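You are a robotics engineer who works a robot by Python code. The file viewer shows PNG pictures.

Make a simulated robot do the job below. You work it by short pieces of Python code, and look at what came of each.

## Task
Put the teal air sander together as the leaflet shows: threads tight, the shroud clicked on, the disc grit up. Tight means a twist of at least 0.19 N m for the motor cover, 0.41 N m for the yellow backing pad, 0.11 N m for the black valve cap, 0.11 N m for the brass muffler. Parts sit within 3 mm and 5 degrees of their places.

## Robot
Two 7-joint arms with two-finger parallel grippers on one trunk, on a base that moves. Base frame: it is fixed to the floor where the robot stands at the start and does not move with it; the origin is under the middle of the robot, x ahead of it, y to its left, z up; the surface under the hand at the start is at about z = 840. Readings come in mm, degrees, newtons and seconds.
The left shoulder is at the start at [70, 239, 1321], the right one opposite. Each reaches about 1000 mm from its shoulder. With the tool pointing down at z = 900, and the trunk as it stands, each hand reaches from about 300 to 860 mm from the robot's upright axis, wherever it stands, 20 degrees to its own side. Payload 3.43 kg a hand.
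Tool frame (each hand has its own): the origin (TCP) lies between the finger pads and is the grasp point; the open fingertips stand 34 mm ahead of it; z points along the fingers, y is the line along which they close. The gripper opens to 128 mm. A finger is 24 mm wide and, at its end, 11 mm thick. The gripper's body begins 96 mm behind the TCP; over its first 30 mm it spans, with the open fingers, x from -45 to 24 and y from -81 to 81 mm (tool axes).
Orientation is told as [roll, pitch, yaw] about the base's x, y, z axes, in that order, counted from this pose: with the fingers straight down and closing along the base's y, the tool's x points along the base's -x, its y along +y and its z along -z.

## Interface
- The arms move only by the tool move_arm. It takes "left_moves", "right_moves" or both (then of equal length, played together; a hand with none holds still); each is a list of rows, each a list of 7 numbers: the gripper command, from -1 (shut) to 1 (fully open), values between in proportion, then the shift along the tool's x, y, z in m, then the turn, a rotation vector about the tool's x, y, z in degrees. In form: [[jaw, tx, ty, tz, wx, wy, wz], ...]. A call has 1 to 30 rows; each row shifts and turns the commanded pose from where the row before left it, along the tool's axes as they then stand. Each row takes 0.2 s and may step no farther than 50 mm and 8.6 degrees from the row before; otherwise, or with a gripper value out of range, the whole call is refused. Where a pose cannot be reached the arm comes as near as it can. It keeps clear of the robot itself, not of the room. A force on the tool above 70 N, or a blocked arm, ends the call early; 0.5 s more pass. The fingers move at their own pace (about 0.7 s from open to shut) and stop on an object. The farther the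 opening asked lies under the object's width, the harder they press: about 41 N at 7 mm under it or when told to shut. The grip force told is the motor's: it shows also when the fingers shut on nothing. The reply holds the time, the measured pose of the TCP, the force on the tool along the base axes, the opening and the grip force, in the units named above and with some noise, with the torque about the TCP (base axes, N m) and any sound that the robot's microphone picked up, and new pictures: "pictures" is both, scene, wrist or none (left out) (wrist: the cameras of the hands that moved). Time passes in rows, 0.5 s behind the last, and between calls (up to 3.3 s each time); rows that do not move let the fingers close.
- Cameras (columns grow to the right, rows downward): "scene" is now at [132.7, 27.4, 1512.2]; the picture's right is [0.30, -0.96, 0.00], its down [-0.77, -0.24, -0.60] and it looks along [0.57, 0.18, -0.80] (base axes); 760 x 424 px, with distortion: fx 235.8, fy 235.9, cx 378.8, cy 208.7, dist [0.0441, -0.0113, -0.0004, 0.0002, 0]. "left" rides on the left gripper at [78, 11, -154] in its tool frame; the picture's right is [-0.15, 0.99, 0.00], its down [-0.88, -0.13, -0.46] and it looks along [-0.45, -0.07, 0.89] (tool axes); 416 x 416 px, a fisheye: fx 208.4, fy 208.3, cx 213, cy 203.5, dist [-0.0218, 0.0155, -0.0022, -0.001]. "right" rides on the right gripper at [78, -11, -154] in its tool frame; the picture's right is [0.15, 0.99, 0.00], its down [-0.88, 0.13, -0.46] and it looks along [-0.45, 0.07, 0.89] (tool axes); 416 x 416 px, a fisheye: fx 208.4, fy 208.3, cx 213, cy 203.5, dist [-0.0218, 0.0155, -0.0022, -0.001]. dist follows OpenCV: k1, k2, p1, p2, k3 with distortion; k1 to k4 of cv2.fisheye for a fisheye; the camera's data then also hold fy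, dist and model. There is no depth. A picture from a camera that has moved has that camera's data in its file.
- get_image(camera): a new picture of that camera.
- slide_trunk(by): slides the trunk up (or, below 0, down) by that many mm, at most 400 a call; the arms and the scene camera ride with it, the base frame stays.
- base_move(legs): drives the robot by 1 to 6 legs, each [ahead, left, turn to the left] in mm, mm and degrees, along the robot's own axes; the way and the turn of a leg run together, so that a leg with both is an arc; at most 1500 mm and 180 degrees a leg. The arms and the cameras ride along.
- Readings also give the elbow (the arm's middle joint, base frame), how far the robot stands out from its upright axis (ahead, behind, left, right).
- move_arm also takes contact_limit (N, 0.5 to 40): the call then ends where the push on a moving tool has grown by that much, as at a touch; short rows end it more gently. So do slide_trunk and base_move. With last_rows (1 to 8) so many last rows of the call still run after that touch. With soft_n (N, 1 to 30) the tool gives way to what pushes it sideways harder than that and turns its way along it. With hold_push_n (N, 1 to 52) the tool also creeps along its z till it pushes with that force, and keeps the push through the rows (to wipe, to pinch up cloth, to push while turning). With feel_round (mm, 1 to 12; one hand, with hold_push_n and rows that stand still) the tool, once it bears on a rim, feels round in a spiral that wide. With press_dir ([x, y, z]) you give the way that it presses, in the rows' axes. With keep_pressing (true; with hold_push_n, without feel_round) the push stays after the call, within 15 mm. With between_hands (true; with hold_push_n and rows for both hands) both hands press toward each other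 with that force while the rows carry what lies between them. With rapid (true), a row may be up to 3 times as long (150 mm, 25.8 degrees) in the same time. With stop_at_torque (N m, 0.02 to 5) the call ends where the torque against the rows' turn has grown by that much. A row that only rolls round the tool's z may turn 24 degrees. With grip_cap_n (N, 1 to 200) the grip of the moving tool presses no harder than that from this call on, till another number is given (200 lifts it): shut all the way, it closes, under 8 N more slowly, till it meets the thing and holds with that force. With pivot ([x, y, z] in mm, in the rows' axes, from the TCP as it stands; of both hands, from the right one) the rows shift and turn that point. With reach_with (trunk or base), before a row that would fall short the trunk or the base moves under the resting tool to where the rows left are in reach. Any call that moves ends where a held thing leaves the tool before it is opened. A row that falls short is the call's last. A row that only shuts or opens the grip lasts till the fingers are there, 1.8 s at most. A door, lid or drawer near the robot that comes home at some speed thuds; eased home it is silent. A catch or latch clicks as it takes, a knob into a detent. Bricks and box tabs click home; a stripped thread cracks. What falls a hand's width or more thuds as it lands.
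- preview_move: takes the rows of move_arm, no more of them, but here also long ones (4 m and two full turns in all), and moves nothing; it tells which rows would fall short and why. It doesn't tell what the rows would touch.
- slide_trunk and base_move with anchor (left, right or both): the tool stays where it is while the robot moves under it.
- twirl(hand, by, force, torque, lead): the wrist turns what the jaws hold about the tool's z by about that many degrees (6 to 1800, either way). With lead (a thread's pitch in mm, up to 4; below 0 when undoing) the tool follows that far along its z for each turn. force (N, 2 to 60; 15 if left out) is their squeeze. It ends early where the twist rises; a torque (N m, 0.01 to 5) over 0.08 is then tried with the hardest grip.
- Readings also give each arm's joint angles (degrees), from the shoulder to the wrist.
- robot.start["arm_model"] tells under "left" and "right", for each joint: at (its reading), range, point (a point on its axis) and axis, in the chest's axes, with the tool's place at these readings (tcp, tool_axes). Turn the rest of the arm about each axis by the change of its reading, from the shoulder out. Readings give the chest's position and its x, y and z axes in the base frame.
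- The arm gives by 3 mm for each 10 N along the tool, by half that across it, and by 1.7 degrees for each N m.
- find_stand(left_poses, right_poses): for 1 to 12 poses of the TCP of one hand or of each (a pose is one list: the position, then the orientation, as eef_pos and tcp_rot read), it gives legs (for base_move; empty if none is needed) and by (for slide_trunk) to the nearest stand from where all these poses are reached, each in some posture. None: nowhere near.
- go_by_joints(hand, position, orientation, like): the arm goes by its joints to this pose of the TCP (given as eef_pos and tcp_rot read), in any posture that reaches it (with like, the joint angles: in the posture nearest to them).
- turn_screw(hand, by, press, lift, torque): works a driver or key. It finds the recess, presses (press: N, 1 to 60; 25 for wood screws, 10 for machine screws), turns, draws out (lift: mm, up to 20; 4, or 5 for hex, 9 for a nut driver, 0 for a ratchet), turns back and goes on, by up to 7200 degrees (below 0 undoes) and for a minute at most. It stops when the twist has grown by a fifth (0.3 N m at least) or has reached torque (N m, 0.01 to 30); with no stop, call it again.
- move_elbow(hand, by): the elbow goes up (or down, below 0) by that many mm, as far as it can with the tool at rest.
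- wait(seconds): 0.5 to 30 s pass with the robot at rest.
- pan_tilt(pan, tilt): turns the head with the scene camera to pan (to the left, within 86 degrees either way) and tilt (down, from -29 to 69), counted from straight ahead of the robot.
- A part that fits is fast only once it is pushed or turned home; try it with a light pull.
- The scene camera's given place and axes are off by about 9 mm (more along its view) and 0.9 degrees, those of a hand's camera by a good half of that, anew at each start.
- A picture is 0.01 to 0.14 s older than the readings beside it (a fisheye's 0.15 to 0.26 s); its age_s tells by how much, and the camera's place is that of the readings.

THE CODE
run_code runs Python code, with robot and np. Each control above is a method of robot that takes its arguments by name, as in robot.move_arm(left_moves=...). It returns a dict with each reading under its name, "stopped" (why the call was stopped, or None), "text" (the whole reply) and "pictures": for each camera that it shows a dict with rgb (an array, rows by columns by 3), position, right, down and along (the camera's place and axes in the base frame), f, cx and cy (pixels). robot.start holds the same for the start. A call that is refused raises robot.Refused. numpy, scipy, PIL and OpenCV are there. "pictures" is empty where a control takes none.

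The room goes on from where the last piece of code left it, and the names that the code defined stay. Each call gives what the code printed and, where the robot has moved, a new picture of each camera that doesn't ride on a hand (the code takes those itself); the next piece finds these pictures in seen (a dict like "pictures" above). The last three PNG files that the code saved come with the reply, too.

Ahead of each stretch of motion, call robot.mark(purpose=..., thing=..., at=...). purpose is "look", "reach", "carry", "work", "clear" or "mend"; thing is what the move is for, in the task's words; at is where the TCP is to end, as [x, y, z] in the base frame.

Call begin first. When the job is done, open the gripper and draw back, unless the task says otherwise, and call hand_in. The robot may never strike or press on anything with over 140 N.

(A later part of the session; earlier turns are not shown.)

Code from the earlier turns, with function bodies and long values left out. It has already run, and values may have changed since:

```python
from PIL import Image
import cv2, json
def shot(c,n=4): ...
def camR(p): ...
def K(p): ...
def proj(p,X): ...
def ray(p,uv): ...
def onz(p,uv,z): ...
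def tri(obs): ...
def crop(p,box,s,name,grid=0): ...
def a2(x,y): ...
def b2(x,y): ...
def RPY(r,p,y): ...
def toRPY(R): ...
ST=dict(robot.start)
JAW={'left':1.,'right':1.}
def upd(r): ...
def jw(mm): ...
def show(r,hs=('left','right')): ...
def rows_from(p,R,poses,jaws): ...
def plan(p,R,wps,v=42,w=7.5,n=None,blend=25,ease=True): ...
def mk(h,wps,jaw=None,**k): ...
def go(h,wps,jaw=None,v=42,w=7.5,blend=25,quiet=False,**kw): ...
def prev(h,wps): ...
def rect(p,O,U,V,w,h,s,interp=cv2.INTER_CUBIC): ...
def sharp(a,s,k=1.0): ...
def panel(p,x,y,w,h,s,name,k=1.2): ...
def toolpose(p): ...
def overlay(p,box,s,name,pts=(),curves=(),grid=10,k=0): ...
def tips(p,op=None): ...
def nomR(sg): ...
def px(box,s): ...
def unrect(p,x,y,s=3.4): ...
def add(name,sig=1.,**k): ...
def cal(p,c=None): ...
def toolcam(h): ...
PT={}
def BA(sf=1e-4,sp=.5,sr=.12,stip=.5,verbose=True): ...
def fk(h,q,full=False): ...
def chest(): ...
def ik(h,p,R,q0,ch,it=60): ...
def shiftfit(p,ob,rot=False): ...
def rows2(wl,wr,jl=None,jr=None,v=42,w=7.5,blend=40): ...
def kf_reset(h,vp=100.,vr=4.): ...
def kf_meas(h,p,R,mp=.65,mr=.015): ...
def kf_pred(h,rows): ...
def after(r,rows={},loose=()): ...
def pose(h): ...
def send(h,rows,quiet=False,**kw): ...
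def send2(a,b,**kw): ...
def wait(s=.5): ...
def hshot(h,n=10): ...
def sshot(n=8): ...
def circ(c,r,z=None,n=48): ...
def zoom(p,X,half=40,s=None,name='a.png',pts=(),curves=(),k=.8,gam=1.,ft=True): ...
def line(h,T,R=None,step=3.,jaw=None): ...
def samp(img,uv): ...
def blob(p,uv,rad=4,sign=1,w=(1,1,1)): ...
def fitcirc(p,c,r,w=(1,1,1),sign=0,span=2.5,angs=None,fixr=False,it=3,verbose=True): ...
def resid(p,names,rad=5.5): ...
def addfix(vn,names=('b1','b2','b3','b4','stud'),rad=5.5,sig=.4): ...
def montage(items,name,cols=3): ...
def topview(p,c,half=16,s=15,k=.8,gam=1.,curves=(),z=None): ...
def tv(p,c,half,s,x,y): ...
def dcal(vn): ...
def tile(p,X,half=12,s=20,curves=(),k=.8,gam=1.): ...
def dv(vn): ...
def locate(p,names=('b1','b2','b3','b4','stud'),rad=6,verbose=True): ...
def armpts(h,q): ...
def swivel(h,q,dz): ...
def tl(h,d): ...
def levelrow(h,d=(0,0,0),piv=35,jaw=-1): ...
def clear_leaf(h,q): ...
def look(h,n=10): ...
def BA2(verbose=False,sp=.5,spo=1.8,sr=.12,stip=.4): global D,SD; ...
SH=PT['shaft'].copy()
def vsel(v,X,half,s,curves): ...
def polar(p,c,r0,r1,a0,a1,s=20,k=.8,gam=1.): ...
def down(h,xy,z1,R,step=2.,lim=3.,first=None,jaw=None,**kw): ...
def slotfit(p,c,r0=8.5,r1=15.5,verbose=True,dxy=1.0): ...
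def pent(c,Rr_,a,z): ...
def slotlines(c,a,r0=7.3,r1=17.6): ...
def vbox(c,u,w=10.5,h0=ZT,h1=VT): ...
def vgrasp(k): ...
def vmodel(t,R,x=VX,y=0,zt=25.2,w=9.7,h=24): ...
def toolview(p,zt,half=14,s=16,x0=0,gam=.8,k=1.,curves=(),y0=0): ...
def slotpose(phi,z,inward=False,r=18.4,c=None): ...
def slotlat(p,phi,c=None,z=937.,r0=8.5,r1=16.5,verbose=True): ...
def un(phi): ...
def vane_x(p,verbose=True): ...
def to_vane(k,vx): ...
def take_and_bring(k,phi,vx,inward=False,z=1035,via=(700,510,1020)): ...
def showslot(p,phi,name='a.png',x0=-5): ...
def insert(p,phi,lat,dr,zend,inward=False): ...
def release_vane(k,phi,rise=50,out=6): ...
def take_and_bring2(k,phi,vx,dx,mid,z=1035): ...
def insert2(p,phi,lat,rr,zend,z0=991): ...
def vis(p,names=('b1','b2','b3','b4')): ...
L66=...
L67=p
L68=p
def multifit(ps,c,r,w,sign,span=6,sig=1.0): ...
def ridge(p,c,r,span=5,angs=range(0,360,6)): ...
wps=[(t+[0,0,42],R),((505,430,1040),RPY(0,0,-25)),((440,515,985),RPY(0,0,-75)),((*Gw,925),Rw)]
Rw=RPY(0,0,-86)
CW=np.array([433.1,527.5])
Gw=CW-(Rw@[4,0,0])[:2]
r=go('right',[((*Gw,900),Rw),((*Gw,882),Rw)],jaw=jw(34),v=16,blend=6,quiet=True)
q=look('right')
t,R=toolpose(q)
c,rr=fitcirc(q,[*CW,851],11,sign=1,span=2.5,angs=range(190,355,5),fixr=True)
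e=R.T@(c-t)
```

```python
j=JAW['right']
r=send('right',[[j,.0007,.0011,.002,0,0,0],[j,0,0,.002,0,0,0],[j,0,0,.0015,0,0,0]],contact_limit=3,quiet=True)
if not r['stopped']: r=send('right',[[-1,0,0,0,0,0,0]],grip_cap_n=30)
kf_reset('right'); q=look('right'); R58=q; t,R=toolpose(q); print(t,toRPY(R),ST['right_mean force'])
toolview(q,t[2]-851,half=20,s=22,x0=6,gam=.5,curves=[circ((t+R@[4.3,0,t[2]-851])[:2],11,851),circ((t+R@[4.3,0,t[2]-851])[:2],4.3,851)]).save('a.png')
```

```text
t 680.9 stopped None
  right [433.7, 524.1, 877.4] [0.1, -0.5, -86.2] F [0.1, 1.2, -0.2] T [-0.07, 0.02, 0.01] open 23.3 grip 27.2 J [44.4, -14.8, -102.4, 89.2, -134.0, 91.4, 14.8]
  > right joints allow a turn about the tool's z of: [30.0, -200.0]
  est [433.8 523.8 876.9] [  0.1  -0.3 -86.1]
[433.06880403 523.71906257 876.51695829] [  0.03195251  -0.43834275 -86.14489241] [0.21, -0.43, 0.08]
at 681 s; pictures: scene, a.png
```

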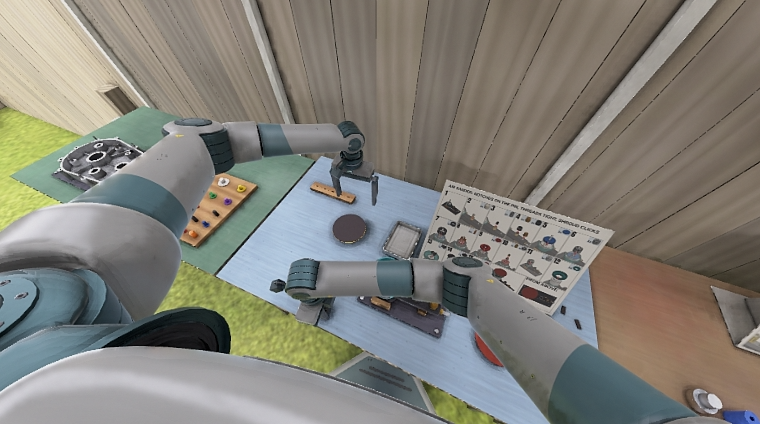

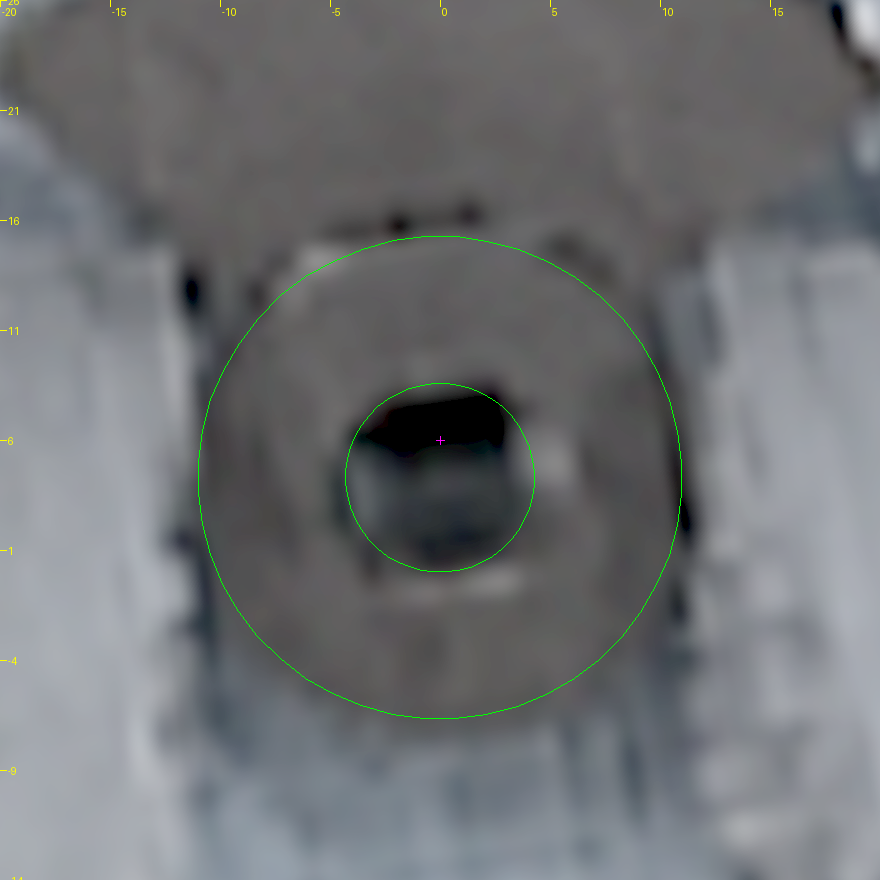

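```python
t,R=pose('right'); WB=np.array([4.1,.1,36.2]); Rw2=RPY(0,-.3,84.7); Tw=np.array([SH[0],SH[1]-.4,0])-Rw2@WB
wps=[(t+[0,0,45],R),((448,505,1015),RPY(0,0,-35)),((520,405,1052),RPY(0,0,55)),(Tw+[0,0,1012],Rw2),(Tw+[0,0,1000],Rw2)]
r=prev('right',wps)
if 'every row' in r['text']:
    robot.mark(purpose='carry',thing='counterweight onto the shaft',at=list(Tw+[0,0,970.5]))
    r=go('right',wps,blend=14,v=38); kf_reset('right')
    q=look('right'); R59=q; t,R=toolpose(q); B=t+R@WB; print(t,toRPY(R),B,ST['right_mean force'])
    xa=ridge(q,(SH[0],SH[1],986),50.2,3,list(range(200,341,5))+list(range(55,126,5))); print('shroud rim',xa.round(2))
    s=locate(q,vis(q))
    topview(q,np.array([SH[0],SH[1],986.]),60,8,gam=.7,curves=[circ(xa[:2],xa[2],986),circ(SH[:2],3.75,994),circ(B[:2],12,B[2]+10.7)]).save('a.png')
```

```text
every row is in reach
t 687.2 stopped None
  right [545.4, 372.5, 1037.0] [-0.1, -0.5, 84.5] F [-0.2, 0.2, -0.4] T [0.02, -0.02, -0.03] open 23.3 grip 27.4 J [81.8, 3.4, -107.6, 117.3, -106.6, 77.7, -147.3]
  > right joints allow a turn about the tool's z of: [340.0, -20.0]
  est [ 545.3  372.5 1036.9] [-0.1 -0.5 84.5]
[ 545.30206262  372.27339283 1036.86320796] [-0.13552442 -0.45347701 84.42326252] [ 544.91717834  368.47947602 1000.63175672] [-0.12, 0.01, -0.76]
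shroud rim [544.51 369.55  50.57]
shift [0.2  0.55 0.  ] ['b1', 'b2', 'b3'] [ 0.2 -0.2 -2.   0.   0.2  0.1]
at 688 s; pictures: scene, a.png
```

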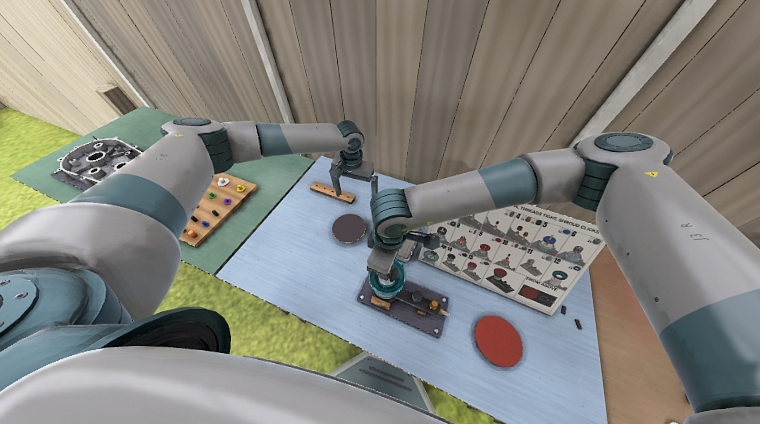

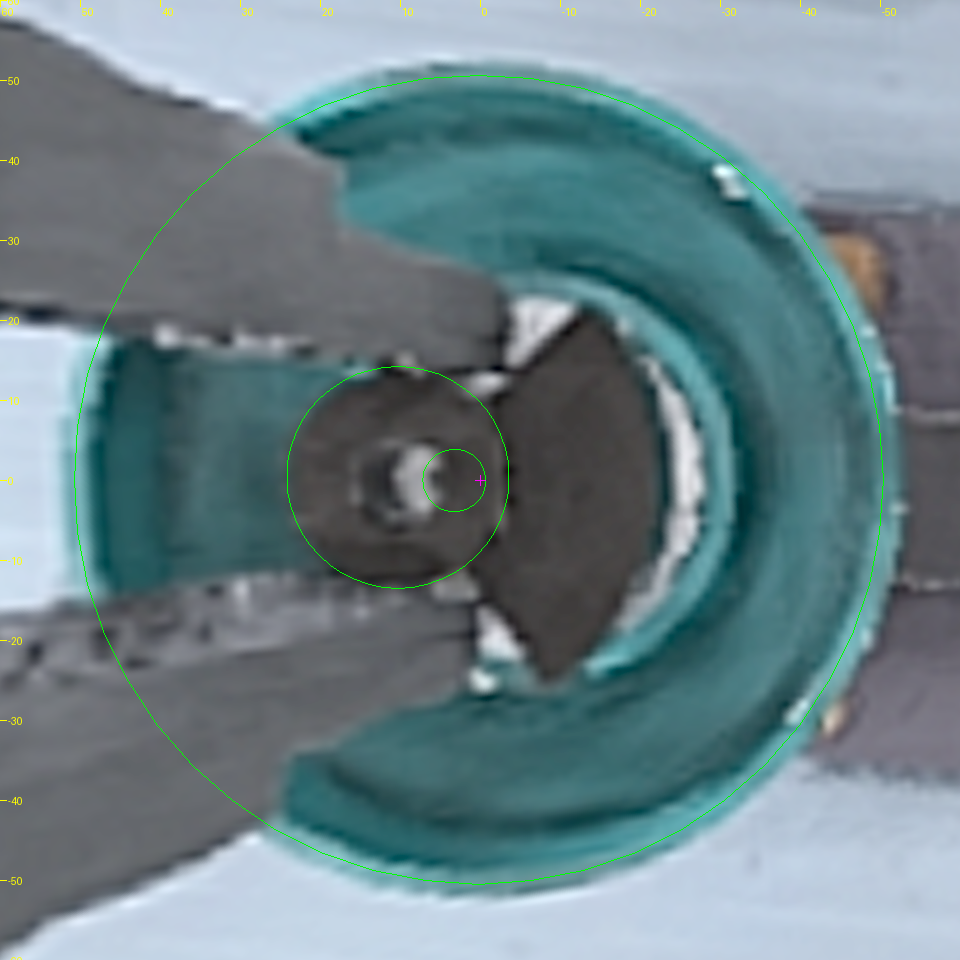

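```python
TW=np.array([544.55,369.4,0])-Rw2@WB
r=go('right',[(TW+[0,0,996],Rw2)],v=4,quiet=True); kf_reset('right'); q=look('right',6); t,R=pose('right'); B=t+R@WB; print('settled',B.round(2))
xa=ridge(q,(SH[0],SH[1],986),50.2,3,list(range(200,341,5))+list(range(55,126,5))); print('shroud rim',xa.round(2))
TW=np.array([xa[0]+.05,xa[1]-.15,0])-R@WB
r=down('right',TW[:2],TW[2]+966,R,step=2,lim=5,first=t[2]-.5)
q=look('right'); R60=q; t,R=toolpose(q); B=t+R@WB; print(B,ST['right_mean force'])
toolview(q,25.5,half=20,s=22,x0=4,gam=.6).save('a.png')
```

```text
settled [543.73 369.67 996.22]
shroud rim [543.84 369.11  50.35]
t 692.4 stopped stopped in row 15 (right hand): the force on the tool changed by as much as was asked; the commanded pose now lies on the row's line, as far along as the tool got
  right [545.2, 371.7, 1010.5] [0.5, -0.3, 84.8] F [-1.5, 0.2, 0.7] T [0.01, 0.02, 0.0] open 23.3 grip 27.2 J [79.5, 3.2, -109.6, 114.9, -108.5, 76.2, -149.1]
  > right joints allow a turn about the tool's z of: [340.0, -30.0]
  > stopped in row 15 (right hand): the force on the tool changed by as much as was asked; the commanded pose now lies on the row's line, as far along as the tool got
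  est [ 545.2  371.7 1010.5] [ 0.5 -0.3 84.8]
[544.70083749 368.5250536  974.21411131] [-1.09, 0.0, -0.25]
at 693 s; pictures: scene, a.png
```

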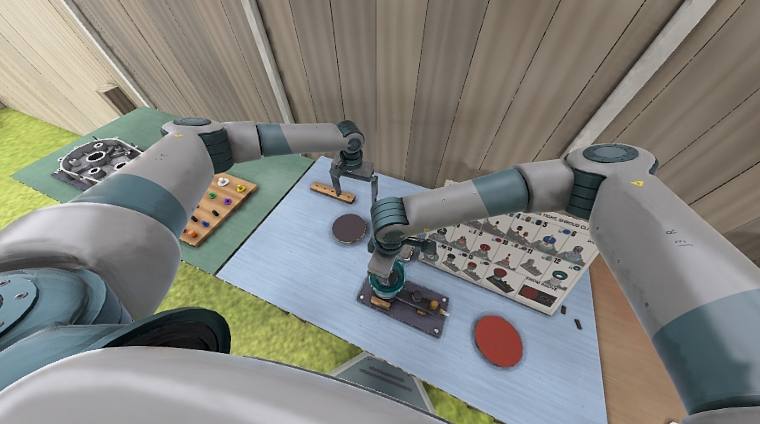

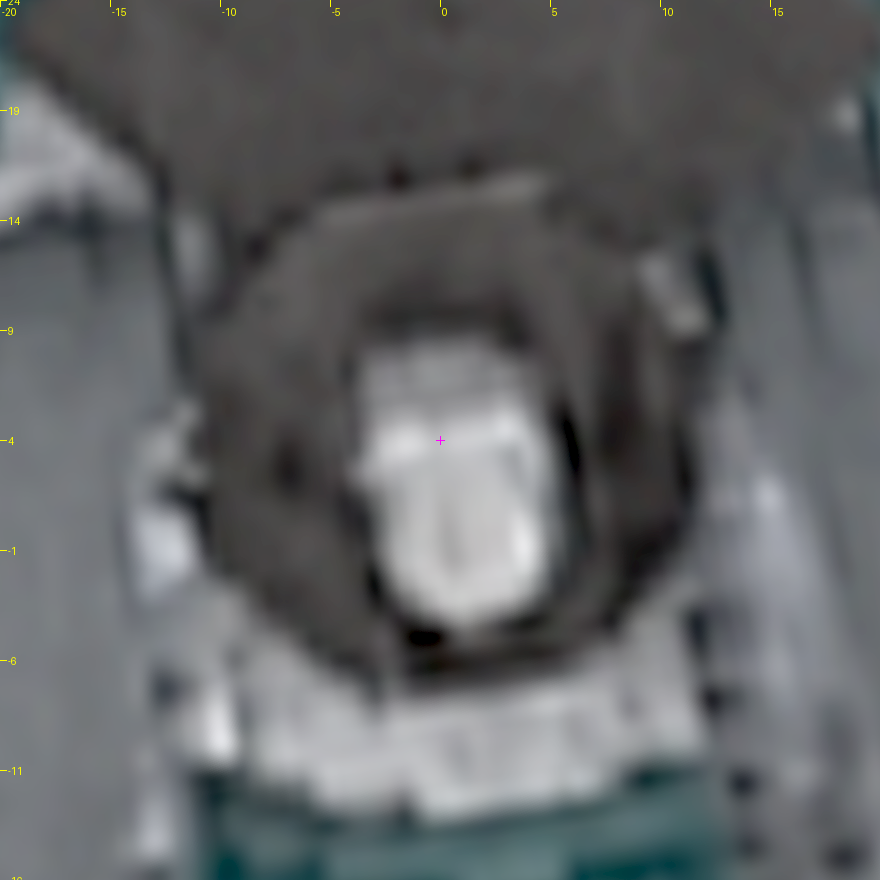

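```python
t,R=pose('right')
robot.mark(purpose='clear',thing='counterweight',at=list(t+[0,0,32]))
send('right',[[jw(34),0,0,0,0,0,0]],quiet=True)
r=go('right',[(t+[0,0,32],R)],v=20)
q=look('right'); R61=q
topview(q,np.array([SH[0],SH[1],982.]),40,11,gam=.6,curves=[circ(SH[:2],12,982),circ(SH[:2],3.75,994)]).save('a.png')
s=sshot(); crop(s,(355,245,420,310),12,'b.png')
```

```text
t 694.6 stopped None
  right [544.7, 372.3, 1041.8] [0.5, -0.3, 84.9] F [0.0, -0.5, 0.0] T [0.01, 0.01, 0.0] open 34.4 grip 0.1 J [82.2, 3.4, -107.2, 117.1, -105.3, 77.8, -148.3]
  > right joints allow a turn about the tool's z of: [330.0, -20.0]
  est [ 545.2  372.4 1042.3] [ 0.5 -0.3 84.9]
at 695 s; pictures: scene, a.png, b.png
```

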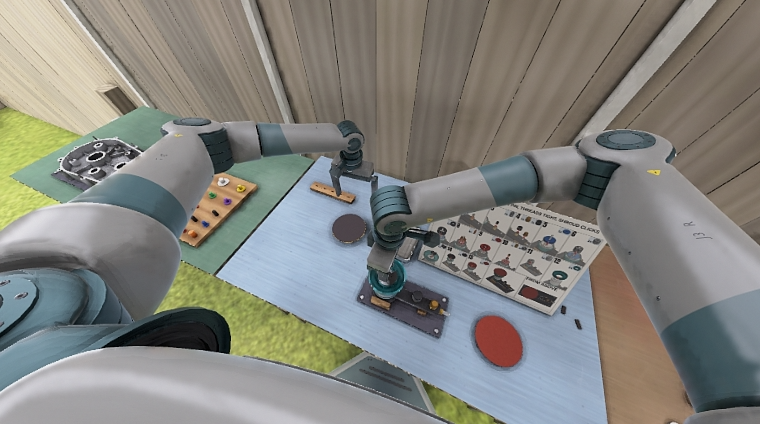

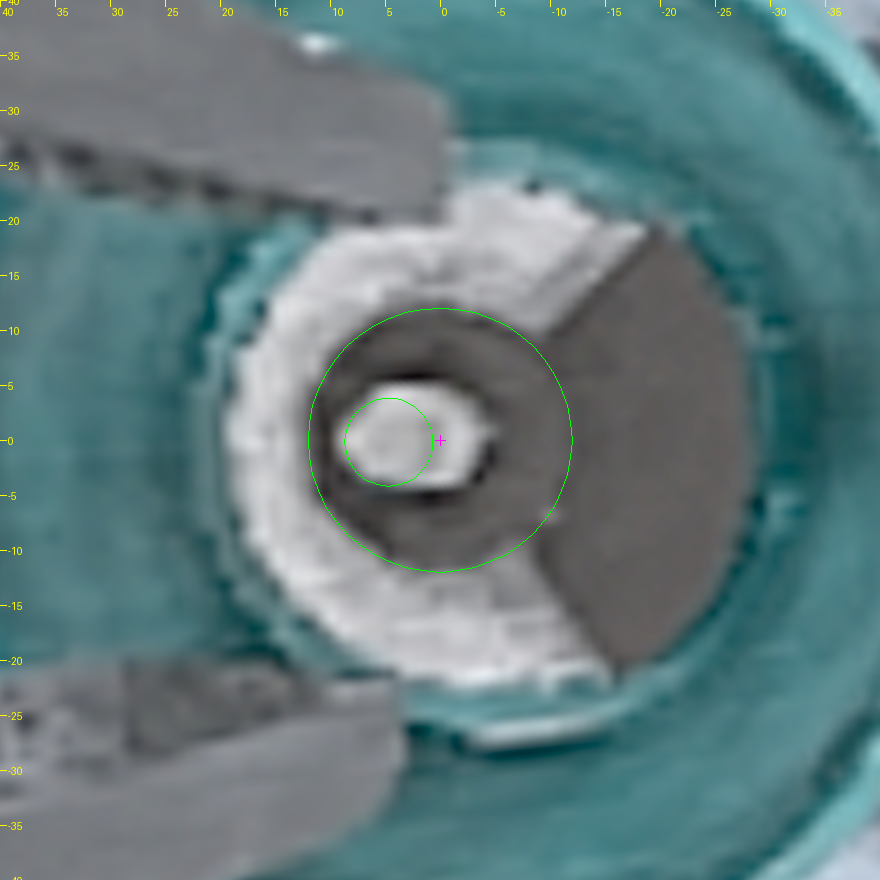

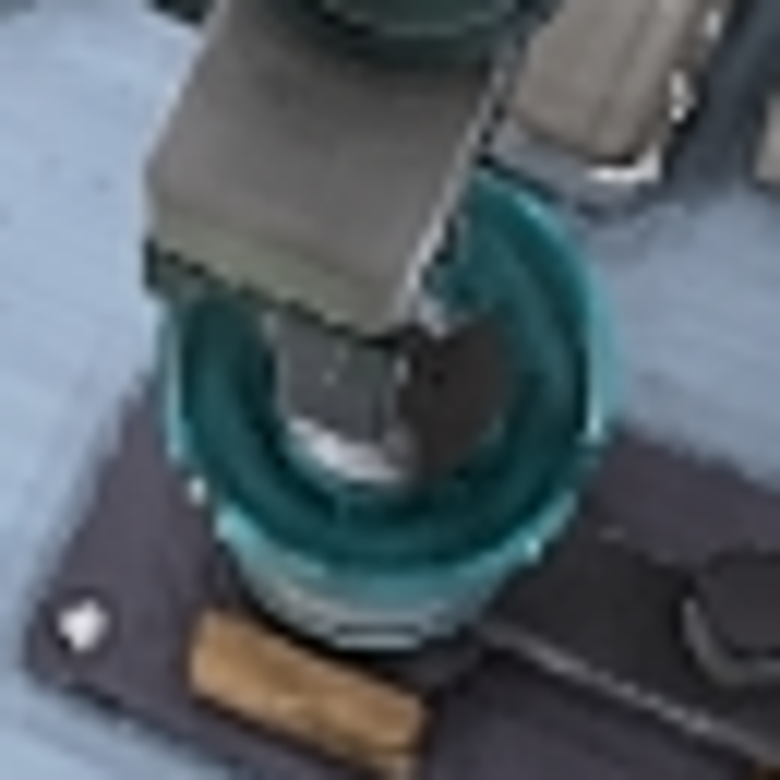

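```python
t,R=pose('right'); Rd=RPY(0,0,20); Rk=RPY(0,0,0)
wr=[((570,290,1042),RPY(0,0,62)),((565,110,990),RPY(0,0,15)),((513.4,30.8,925),Rk)]
wl=[((735,566,935),Rd),((721.5,566.2,908),Rd)]
r1=prev('right',wr+[((513.4,30.8,886),Rk),((520,35,930),Rk),((565,110,1000),Rk),((560,300,1060),Rk)]); r2=prev('left',wl)
if 'every row' in r1['text'] and 'every row' in r2['text']:
    robot.mark(purpose='reach',thing='backing pad (left hand); the right hand goes to wait over the disc',at=[721.5,566.2,884])
    a,b=rows2(wl,wr,jl=1,jr=1,blend=30); 
    for k in range(2): b[k][0]=JAW['right']
    r=send2(a,b); kf_reset('left'); kf_reset('right')
    p=look('left'); L71=p; t,R=toolpose(p); print(t,toRPY(R))
    Image.fromarray(p['rgb']).resize((832,832),Image.BICUBIC).save('a.png')
    c,rr=fitcirc(p,[721.5,566.2,865.6],62,w=(0,.3,1),sign=1,span=3); print('in tool',(R.T@(c-t)).round(2))
    toolview(p,t[2]-865.6,half=76,s=6,curves=[circ(c[:2],rr,865.6)]).save('b.png')
```

```text
every row is in reach
every row is in reach
t 699.1 stopped None
  left [724.0, 565.3, 908.0] [-0.1, 0.3, 20.2] F [0.2, 0.4, 0.1] T [0.01, -0.03, 0.0] open 128.0 grip 0.0 J [60.4, 44.5, -90.4, 96.9, 65.8, -71.9, 76.3]
  right [514.3, 30.7, 923.1] [0.1, -0.1, 0.2] F [0.2, 1.2, 0.4] T [0.01, -0.02, 0.0] open 128.0 grip 0.0 J [63.8, 55.2, -112.2, 131.7, -132.8, 70.2, -92.8]
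  > left joints allow a turn about the tool's z of: [250.0, -100.0]
  > right joints allow a turn about the tool's z of: [310.0, -100.0]
[723.5078458  565.79127831 907.22801802] [-0.14183502  0.32924336 20.11487987]
circle [721.85 566.29 865.6 ] r 61.9 n 60 mad 0.15
in tool [ 1.14  1.14 41.63]
at 700 s; pictures: scene, a.png, b.png
```

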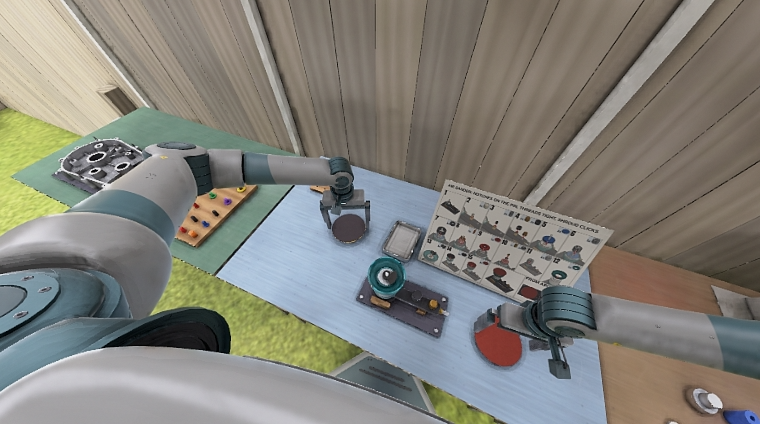

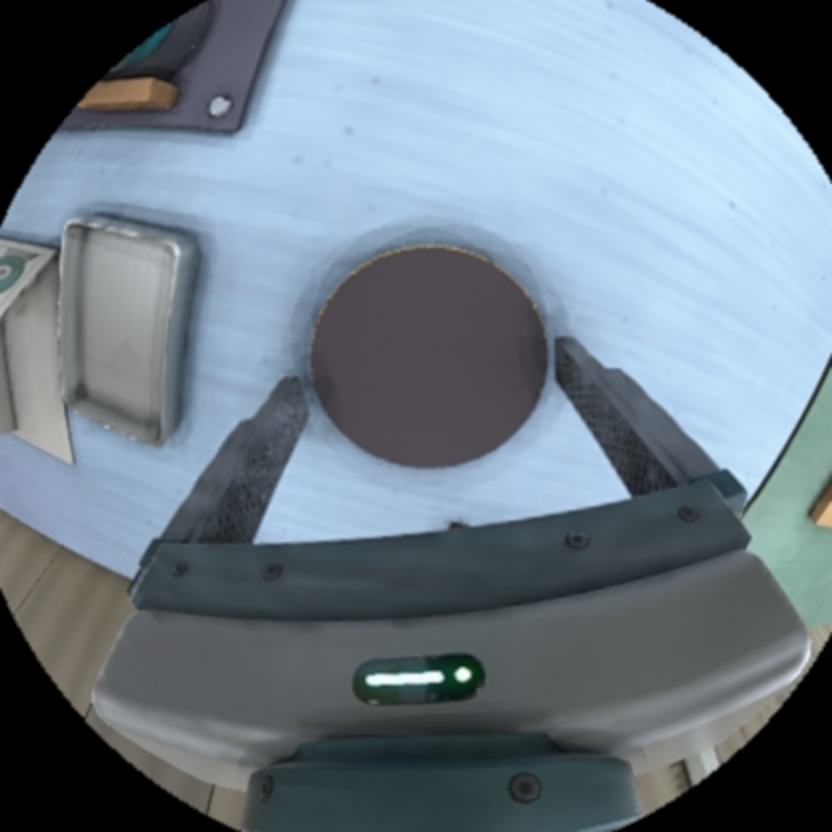

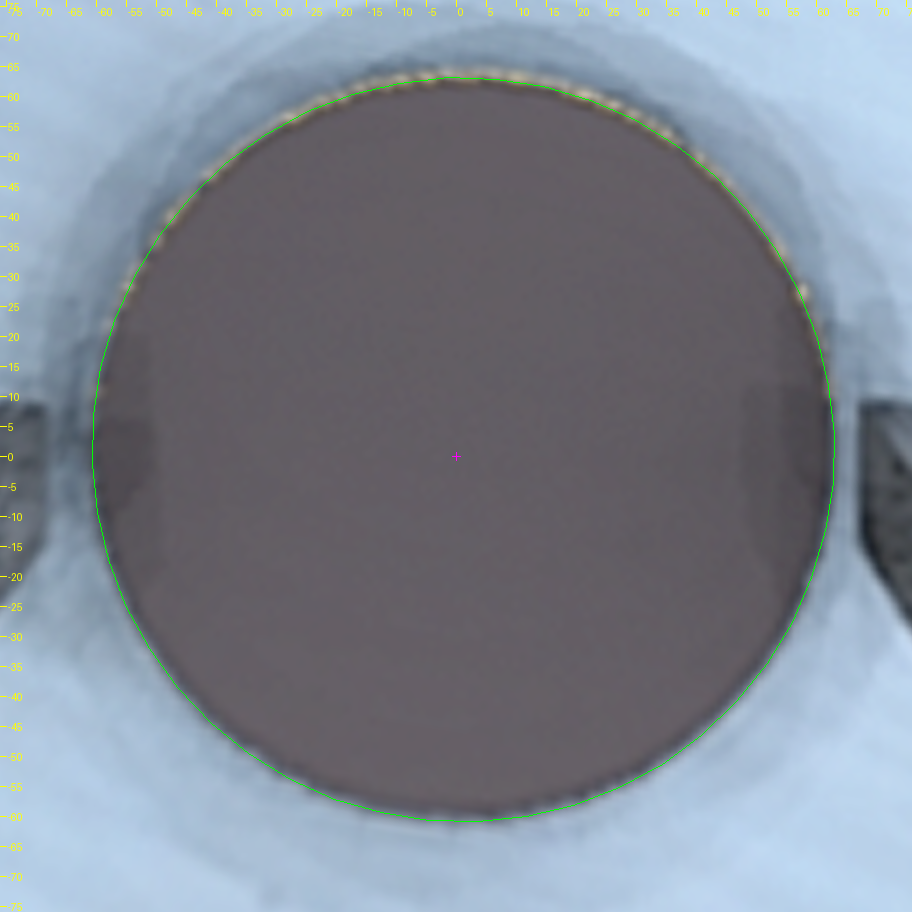

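```python
t,R=pose('left'); C=np.array([721.85,566.29])
r=go('left',[((*C,902.5),Rd)],v=4,quiet=True); kf_reset('left'); p=look('left',6); t,R=toolpose(p)
c,rr=fitcirc(p,[*C,865.6],62,w=(0,.3,1),sign=1,span=3); e=R.T@(c-t); print('in tool',e.round(2))
r=down('left',c[:2],881.5,Rd,step=2.5,lim=2.5,first=t[2]-.5); kf_reset('left')
p=look('left'); L72=p; t,R=toolpose(p); print(t,toRPY(R),ST['left_mean force'])
c,rr=fitcirc(p,[*C,865.6],62,w=(0,.3,1),sign=1,span=3,angs=list(range(-40,81,4))+list(range(140,261,4))); print('in tool',(R.T@(c-t)).round(2))
toolview(p,t[2]-865.6,half=76,s=6,curves=[circ(c[:2],rr,865.6)]).save('b.png')
```

```text
circle [721.7  566.45 865.6 ] r 62.05 n 56 mad 0.2
in tool [-0.57 -0.32 37.74]
t 703.5 stopped None
  left [720.9, 565.2, 882.7] [0.4, -0.3, 20.1] F [-0.3, -0.5, 0.2] T [0.01, 0.0, 0.02] open 128.0 grip 0.0 J [58.3, 43.3, -90.9, 94.4, 63.7, -70.2, 76.1]
  > left joints allow a turn about the tool's z of: [260.0, -100.0]
  est [721.4 566.  881.9] [ 0.1 -0.1 20. ]
[720.99501578 565.84336982 881.93186513] [ 0.35964642 -0.19330527 20.03704133] [-0.23, 0.31, 0.09]
circle [721.57 565.62 865.6 ] r 62.24 n 62 mad 0.19
in tool [-0.41 -0.51 16.33]
at 704 s; pictures: scene, b.png
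```

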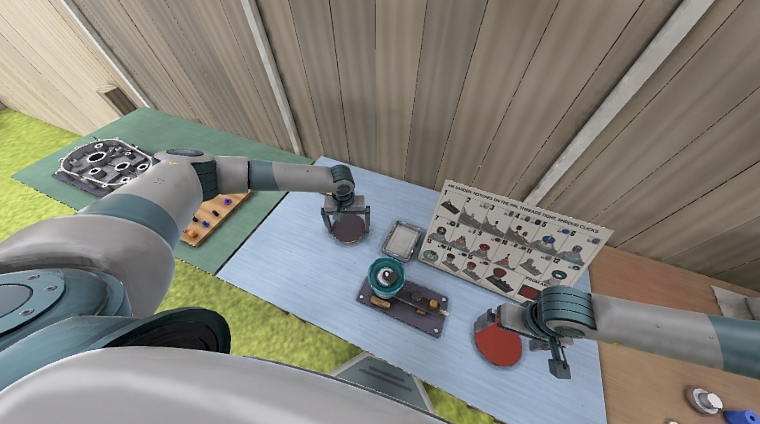

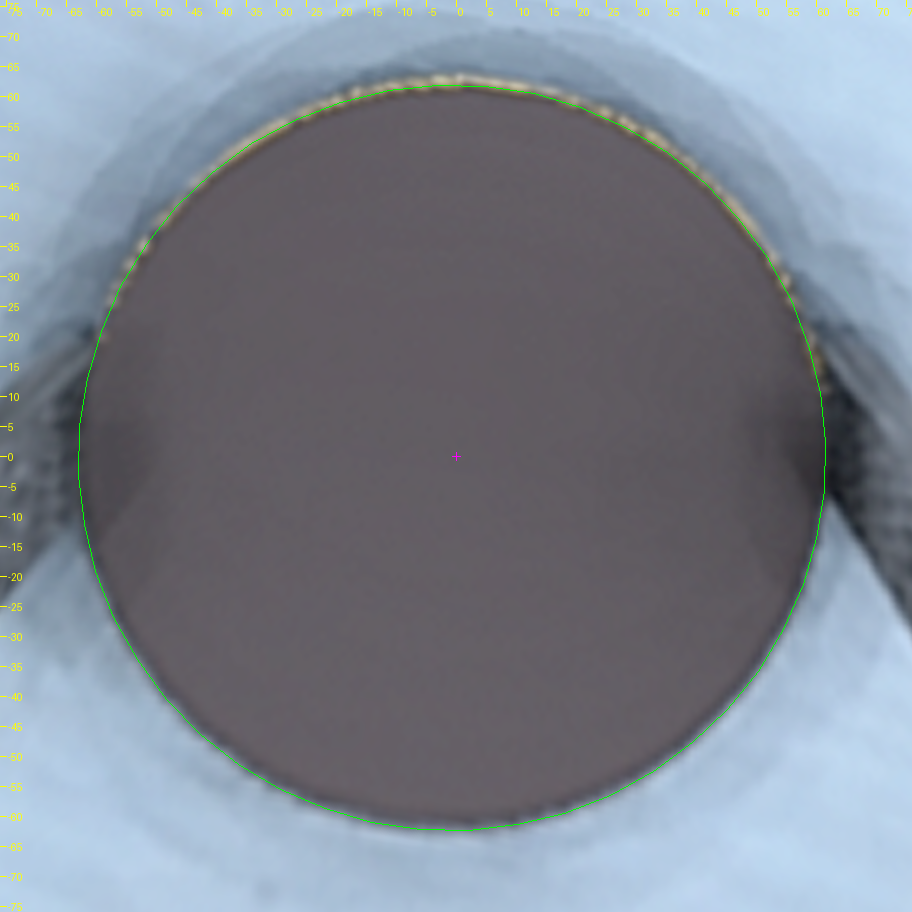

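```python
r=send('left',[[-1,0,0,0,0,0,0]],grip_cap_n=38); kf_reset('left')
p=look('left'); L73=p; t,R=toolpose(p); print(t,toRPY(R),ST['left_mean force'],ST['left_wrist_torque'])
PADA=np.array(list(range(-60,61,4))+list(range(120,241,4)))
def padfit(p,zt,verbose=True):
    t,R=toolpose(p); c,rr=fitcirc(p,t+R@[0,0,zt],62,w=(0,.3,1),sign=1,span=3,angs=PADA+toRPY(R)[2],verbose=verbose); return R.T@(c-t),rr,c
e,rr,c=padfit(p,t[2]-865.6); print('in tool',e.round(2)); PZ=e[2]
Rd2=RPY(0,0,55); Tp=np.array([SH[0],SH[1],0])
wps=[(t+[0,0,45],R),((690,500,1010),RPY(0,0,35)),((615,420,1055),RPY(0,0,50)),(Tp+[0,0,1055],Rd2),(Tp+[0,0,1020],Rd2)]
r=prev('left',wps)
```

```text
t 704.9 stopped None
  left [721.3, 565.1, 881.8] [0.4, -0.2, 20.1] F [0.2, 1.1, -0.3] T [0.02, 0.0, -0.01] open 124.2 grip 41.4 J [58.3, 43.2, -90.8, 94.3, 63.8, -70.3, 76.1]
  > left joints allow a turn about the tool's z of: [260.0, -100.0]
  est [721.1 565.6 881.9] [ 0.4 -0.2 20.1]
[721.0016321  566.53894818 881.31748951] [ 0.42797177 -0.17861468 20.10566078] [0.11, 0.05, 0.51] [-0.01, -0.08, 0.0]
circle [721.3  566.69 865.6 ] r 62.05 n 62 mad 0.11
in tool [-0.28 -0.08 15.72]
every row is in reach
at 705 s; pictures: scene
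```

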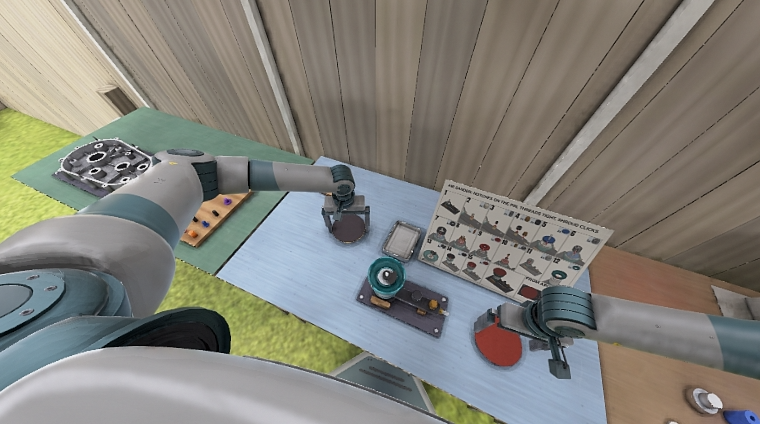

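```python
t,R=pose('left'); PB=np.array([-.25,-.05,41.]); Tp=np.array([SH[0],SH[1],0])-Rd2@PB
wps=[(t+[0,0,45],R),((690,500,1010),RPY(0,0,35)),((615,420,1053),RPY(0,0,50)),(Tp+[0,0,1010],Rd2),(Tp+[0,0,999],Rd2)]
robot.mark(purpose='carry',thing="backing pad onto the shaft's thread",at=list(Tp+[0,0,989]))
r=go('left',wps,blend=14,v=34); kf_reset('left')
p=look('left'); L74=p; t,R=toolpose(p); print(t,toRPY(R),t+R@PB,ST['left_mean force'],ST['left_wrist_torque'])
e,rr,c=padfit(p,PZ); print('in tool',e.round(2))
s=locate(p,vis(p))
for nm,pp in(('L66',L66),('L67',L67),('L68',L68)):
    print(nm,end=' '); locate(pp,vis(pp))
Image.fromarray(p['rgb']).resize((832,832),Image.BICUBIC).save('a.png')
s=sshot(); crop(s,(355,235,425,310),12,'b.png')
```

```text
t 709.3 stopped None
  left [545.4, 369.4, 1040.8] [0.3, 0.2, 54.5] F [-0.2, 0.4, -1.0] T [-0.03, -0.03, 0.02] open 124.2 grip 41.3 J [61.4, 27.5, -86.6, 132.4, 64.5, -99.2, 156.5]
  > left joints allow a turn about the tool's z of: [360.0, -20.0]
  est [ 545.2  369.4 1040.7] [ 0.2  0.1 54.6]
[ 545.26898246  370.55860664 1040.18945132] [ 0.25707554  0.24204169 54.50019545] [545.20452029 370.69891916 999.18894941] [0.29, 0.1, -1.27] [-0.01, -0.03, 0.01]
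circle [ 545.15  370.43 1024.47] r 61.85 n 61 mad 0.11
in tool [ 0.11 -0.05 15.72]
Traceback (most recent call last):
  File "code175", line 7, in <module>
    s=locate(p,vis(p))
  File "code36", line 6, in locate
    u=proj(q,PT[n])[0]; b=blob(p,u,rad)
                          ~~~~^^^^^^^^^
  File "code21", line 8, in blob
    u0,v0=int(round(uv[0])),int(round(uv[1])); R_=int(rad+3)
              ~~~~~^^^^^^^
ValueError: cannot convert float NaN to integer
at 710 s; pictures: scene
```

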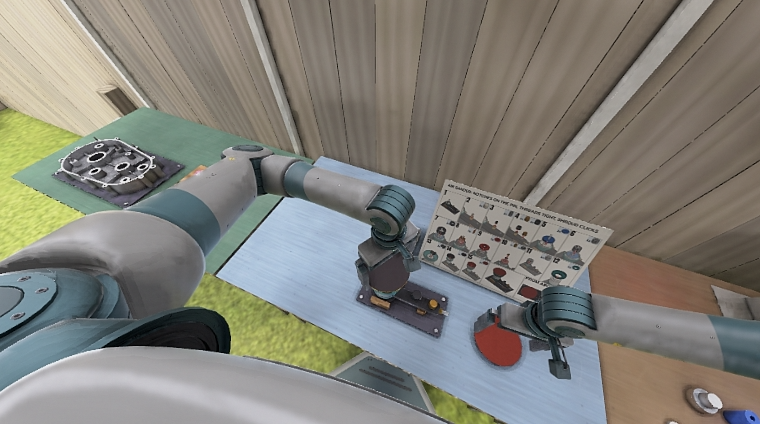

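```python
p=L74
Image.fromarray(p['rgb']).resize((832,832),Image.BICUBIC).save('a.png')
s=locate(p,('b1','b3'))
for nm,pp in(('L66',L66),('L67',L67),('L68',L68)):
    print(nm,end=' '); locate(pp,('b1','b3'))
print('L67 true shaft in that picture', (toolpose(L67)[0]+toolpose(L67)[1]@[2.05,.1,-7.5]).round(2))
p2=look('left'); t,R=toolpose(p2); print(t,toRPY(R)); locate(p2,('b1','b3'))
s=sshot(); crop(s,(355,235,425,310),12,'b.png')
```

```text
shift [ 0.01 -0.31  0.02] ['b1'] [0. 0.]
L66 shift [ 0.38 -0.52 -0.04] ['b1', 'b3'] [ 0.  -0.2  0.   0.2]
L67 shift [ 0.26  0.25 -0.15] ['b1', 'b3'] [ 0.2 -0.  -0.2 -0. ]
L68 shift [0.88 0.01 0.05] ['b1', 'b3'] [ 0.1  0.2 -0.1 -0.2]
L67 true shaft in that picture [543.91 368.6  993.92]
[ 545.29306819  370.59178734 1040.16493161] [ 0.25730462  0.24070913 54.50279289]
shift [-0.41 -1.28  0.06] ['b1'] [0.  0.1]
at 710 s; pictures: scene, a.png, b.png
```

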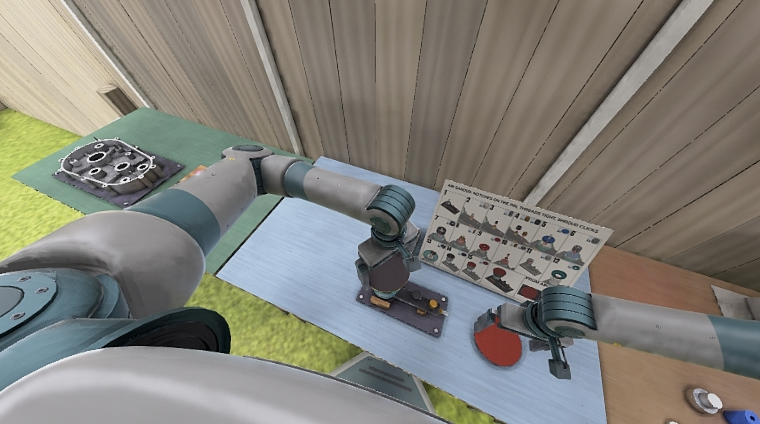

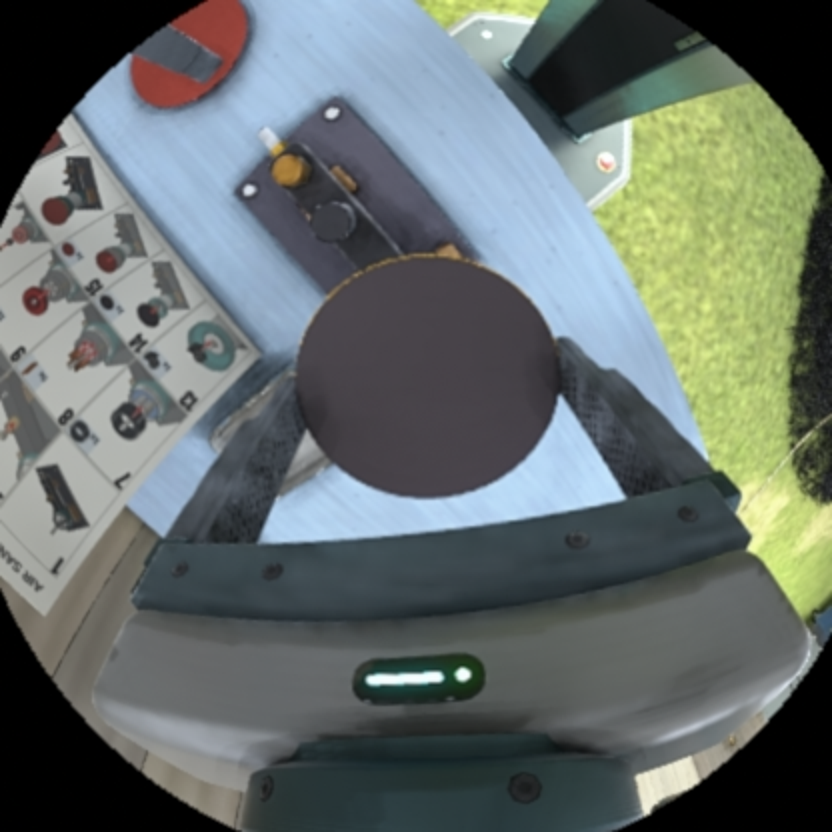

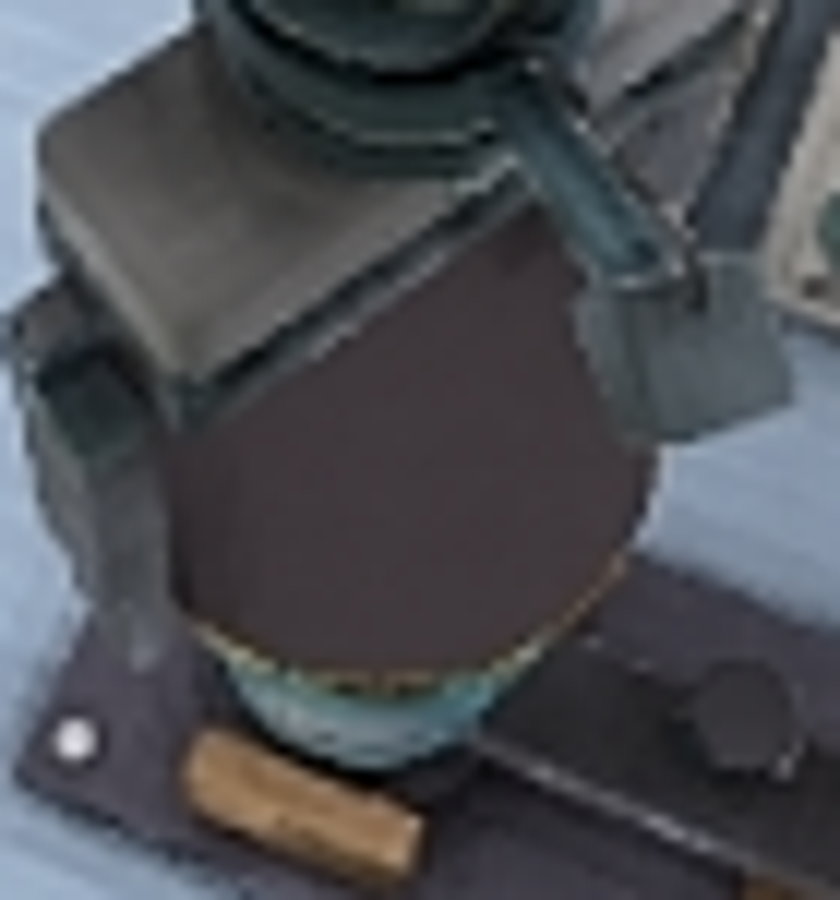

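```python
def patch(p,c,half,s=4):
    q=cal(p); g=np.arange(-half,half,1/s); X=np.array(c,float)+np.stack([*np.meshgrid(g,g,indexing='ij'),np.zeros((len(g),len(g)))],-1)
    return samp(p['rgb'],proj(q,X.reshape(-1,3))).reshape(len(g),len(g),3).astype(np.float32)
def pshift(pa,pb,c,half=14,s=4,m=4):
    A=patch(pa,c,half,s); B=patch(pb,c,half+m,s); r=cv2.matchTemplate(B,A,cv2.TM_CCOEFF_NORMED); i,j=np.unravel_index(r.argmax(),r.shape)
    def sub(a,b,c_): return .5*(a-c_)/(a-2*b+c_)
    di=sub(*r[i-1:i+2,j]) if 0<i<r.shape[0]-1 else 0; dj=sub(*r[i,j-1:j+2]) if 0<j<r.shape[1]-1 else 0
    return np.array([(i+di)/s-m,(j+dj)/s-m,r.max()])
feat={'cap':([535.3,274.4,930],18),'muf':([531,224.5,918],14),'b1':(PT['b1'],10),'b3':(PT['b3'],10)}
print({k:np.round(v,1) for k,v in PT.items()})
for nm,pa in(('L66',L66),('L67',L67),('L68',L68)):
    for pb in(L74,p2):
        print(nm,{k:pshift(pa,pb,c,h).round(2).tolist() for k,(c,h) in feat.items()})
```

```text
{'b1': array([480.9, 197. , 850.6]), 'b2': array([503. , 435.7, 851.9]), 'b3': array([574.9, 188. , 851.2]), 'bearing': array([581.3, 126. , 845.4]), 'blue': array([902.4, 513.8, 845.4]), 'boss': array([535.8, 274.5, 918.1]), 'cover': array([618.5, 721.1, 904.2]), 'cw': array([433.2, 528.2, 850.8]), 'disc': array([512.3,  31.9, 848.8]), 'l12': array([704.3, -89.9, 961.9]), 'l14': array([702.4, 193.1, 899. ]), 'l14i': array([709.6, 157.7, 918.5]), 'l15': array([693.5, 126.4, 898.6]), 'l15i': array([701.4,  90.8, 917.9]), 'l16': array([690.7,  46.3, 909.2]), 'l5': array([ 756. ,  -28.6, 1039.6]), 'l5i': array([ 770.9,  -54.1, 1071.1]), 'l7': array([746.6, 244.1, 964. ]), 'l9': array([729.1, 110.4, 962.8]), 'pad': array([719.3, 564.9, 863.9]), 'red': array([565.9, 584.8, 846.9]), 'shaft': array([544.5, 369.5, 993.7]), 'spacer':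 array([982.4, 527.8, 848.6]), 'stud': array([531. , 224.5, 900.3]), 'valve': array([863.3, 404. , 848.3]), 'b4': array([596.9, 426.9, 852. ]), 'cap': array([915.5,  22.1, 848.6]), 'muff': array([ 895.5, -176.6,  868. ]), 'rotor': array([ 833.3, -205. ,  863.2]), 'pin': array([517.9, 371.9, 944.1]), 'spring': array([524.4, 506.8, 853.9]), 'standBR': array([ 823.4, -147.7,  838.7]), 'tblBR': array([ 977.2, -271. ,  840.4]), 'captop': array([535.2, 274.3, 930.1]), 'pinfoot': array([517.9, 369.9, 910.9]), 'rackA': array([842.8, 607.6, 851.7]), 'rackB': array([880. , 602.8, 854.3]), 'v1': array([865.7, 630.6, 871.2]), 'v2': array([869.7, 667.9, 871.4])}
L66 {'cap': [0.0, -0.74, 0.74], 'muf': [-0.75, -0.12, 0.88], 'b1': [-0.43, 0.51, 0.99], 'b3': [-0.28, 0.4, 0.97]}
L66 {'cap': [0.0, -0.71, 0.74], 'muf': [-0.81, 0.02, 0.84], 'b1': [-0.59, 0.28, 0.99], 'b3': [-0.23, 0.04, 0.99]}
L67 {'cap': [0.63, -0.57, 0.71], 'muf': [0.54, -0.08, 0.84], 'b1': [-0.37, 0.02, 0.98], 'b3': [-0.13, -0.13, 0.97]}
L67 {'cap': [0.64, -0.49, 0.71], 'muf': [0.48, 0.01, 0.87], 'b1': [-0.53, -0.18, 0.98], 'b3': [-0.07, -0.45, 0.99]}
L68 {'cap': [0.06, 0.09, 0.67], 'muf': [-0.24, 0.48, 0.73], 'b1': [-0.57, 0.52, 0.97], 'b3': [-1.03, 0.37, 0.96]}
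L68 {'cap': [0.07, 0.04, 0.66], 'muf': [-0.25, 0.77, 0.74], 'b1': [-0.72, 0.28, 0.97], 'b3': [-0.93, 0.04, 0.98]}
at 710 s; pictures: none, as the robot has not moved
```

```python
PB=np.array([0,-.05,41.]); t,R=pose('left'); TP=np.array([543.95,368.65,0])-R@PB
r=go('left',[(TP+[0,0,996.5],R)],v=3,quiet=True); kf_reset('left'); p=look('left',8); t,R=pose('left'); print('settled',(t+R@PB).round(2),toRPY(R).round(2))
d=np.mean([pshift(L74,p,c,h)[:2] for k,(c,h) in feat.items()],0); print('picture shift',d.round(2))
TP=np.array([543.95+d[0],368.65+d[1],0])-R@PB
r=down('left',TP[:2],TP[2]+982,R,step=1.5,lim=3.5,first=t[2]-.3)
p=look('left'); L75=p; t,R=toolpose(p); print(t,toRPY(R),t+R@PB,ST['left_mean force'],ST['left_wrist_torque'])
e,rr,c=padfit(p,PZ); print('in tool',e.round(2))
```

```text
settled [543.19 368.14 997.34] [ 0.22  0.24 54.47]
picture shift [-0.1  -0.57]
t 714.0 stopped stopped in row 8 (left hand): the force on the tool changed by as much as was asked; the commanded pose now lies on the row's line, as far along as the tool got
  left [543.5, 368.9, 1032.5] [0.3, 0.2, 54.5] F [1.3, -0.1, -0.2] T [0.04, -0.19, 0.03] open 124.2 grip 41.0 J [60.7, 27.3, -87.1, 131.8, 63.3, -98.9, 156.2]
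  > left joints allow a turn about the tool's z of: [360.0, -20.0]
  > stopped in row 8 (left hand): the force on the tool changed by as much as was asked; the commanded pose now lies on the row's line, as far along as the tool got
  est [ 543.5  368.9 1032.5] [ 0.3  0.2 54.5]
[ 543.804586    369.14427626 1032.26763334] [ 0.26404344  0.22160036 54.53511187] [543.59941448 369.09574001 991.26814494] [0.32, 0.07, -0.93] [0.03, -0.1, 0.05]
circle [ 543.75  369.15 1016.55] r 61.94 n 62 mad 0.12
in tool [-0.03 -0.03 15.72]
at 714 s; pictures: scene
```

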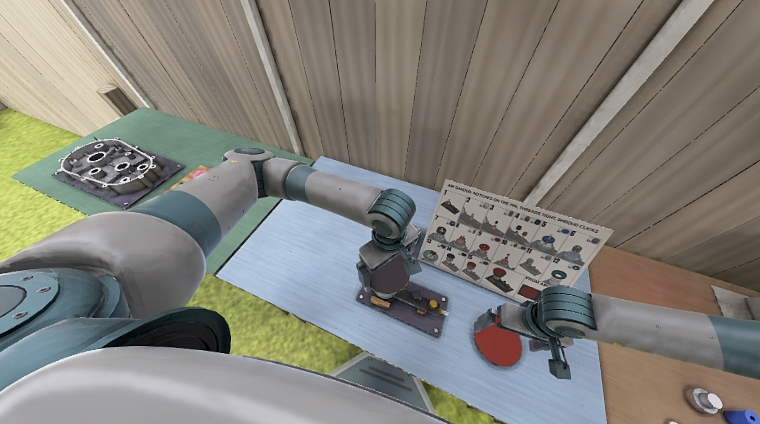

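```python
t0,R0_=pose('left')
robot.mark(purpose='work',thing='screw the backing pad down',at=list(t0-[0,0,8]))
r=send('left',[[-1,0,0,0,0,0,0]]*2+[[-1,0,0,0,0,0,13]]*24,hold_push_n=6,stop_at_torque=.25)
p=look('left'); L76=p; t,R=toolpose(p); print(t,toRPY(R),t+R@PB,ST['left_mean force'],ST['left_wrist_torque'])
e,rr,c=padfit(p,PZ); print('in tool',e.round(2))
toolview(p,PZ,half=76,s=6,curves=[circ(c[:2],rr,c[2])]).save('b.png')
```

```text
t 720.3 stopped None
  left [544.8, 367.6, 1032.0] [0.2, 0.2, 103.2] F [0.7, 0.7, 4.5] T [-0.01, -0.03, 0.08] open 124.2 grip 40.9 J [96.4, 16.5, -128.2, 131.8, 68.4, -59.0, -137.8]
  > left joints allow a turn about the tool's z of: [50.0, -340.0]
  est [ 544.8  367.6 1032. ] [  0.2   0.2 103.2]
[ 544.08633178  368.11103586 1031.56544279] [  0.22120779   0.19493637 103.10691693] [544.01249265 367.95061948 990.56579262] [-0.09, 1.37, 4.05] [0.04, 0.01, 0.12]
circle [ 544.07  368.16 1015.85] r 61.96 n 60 mad 0.1
in tool [-0.1  -0.05 15.72]
at 721 s; pictures: scene, b.png
```

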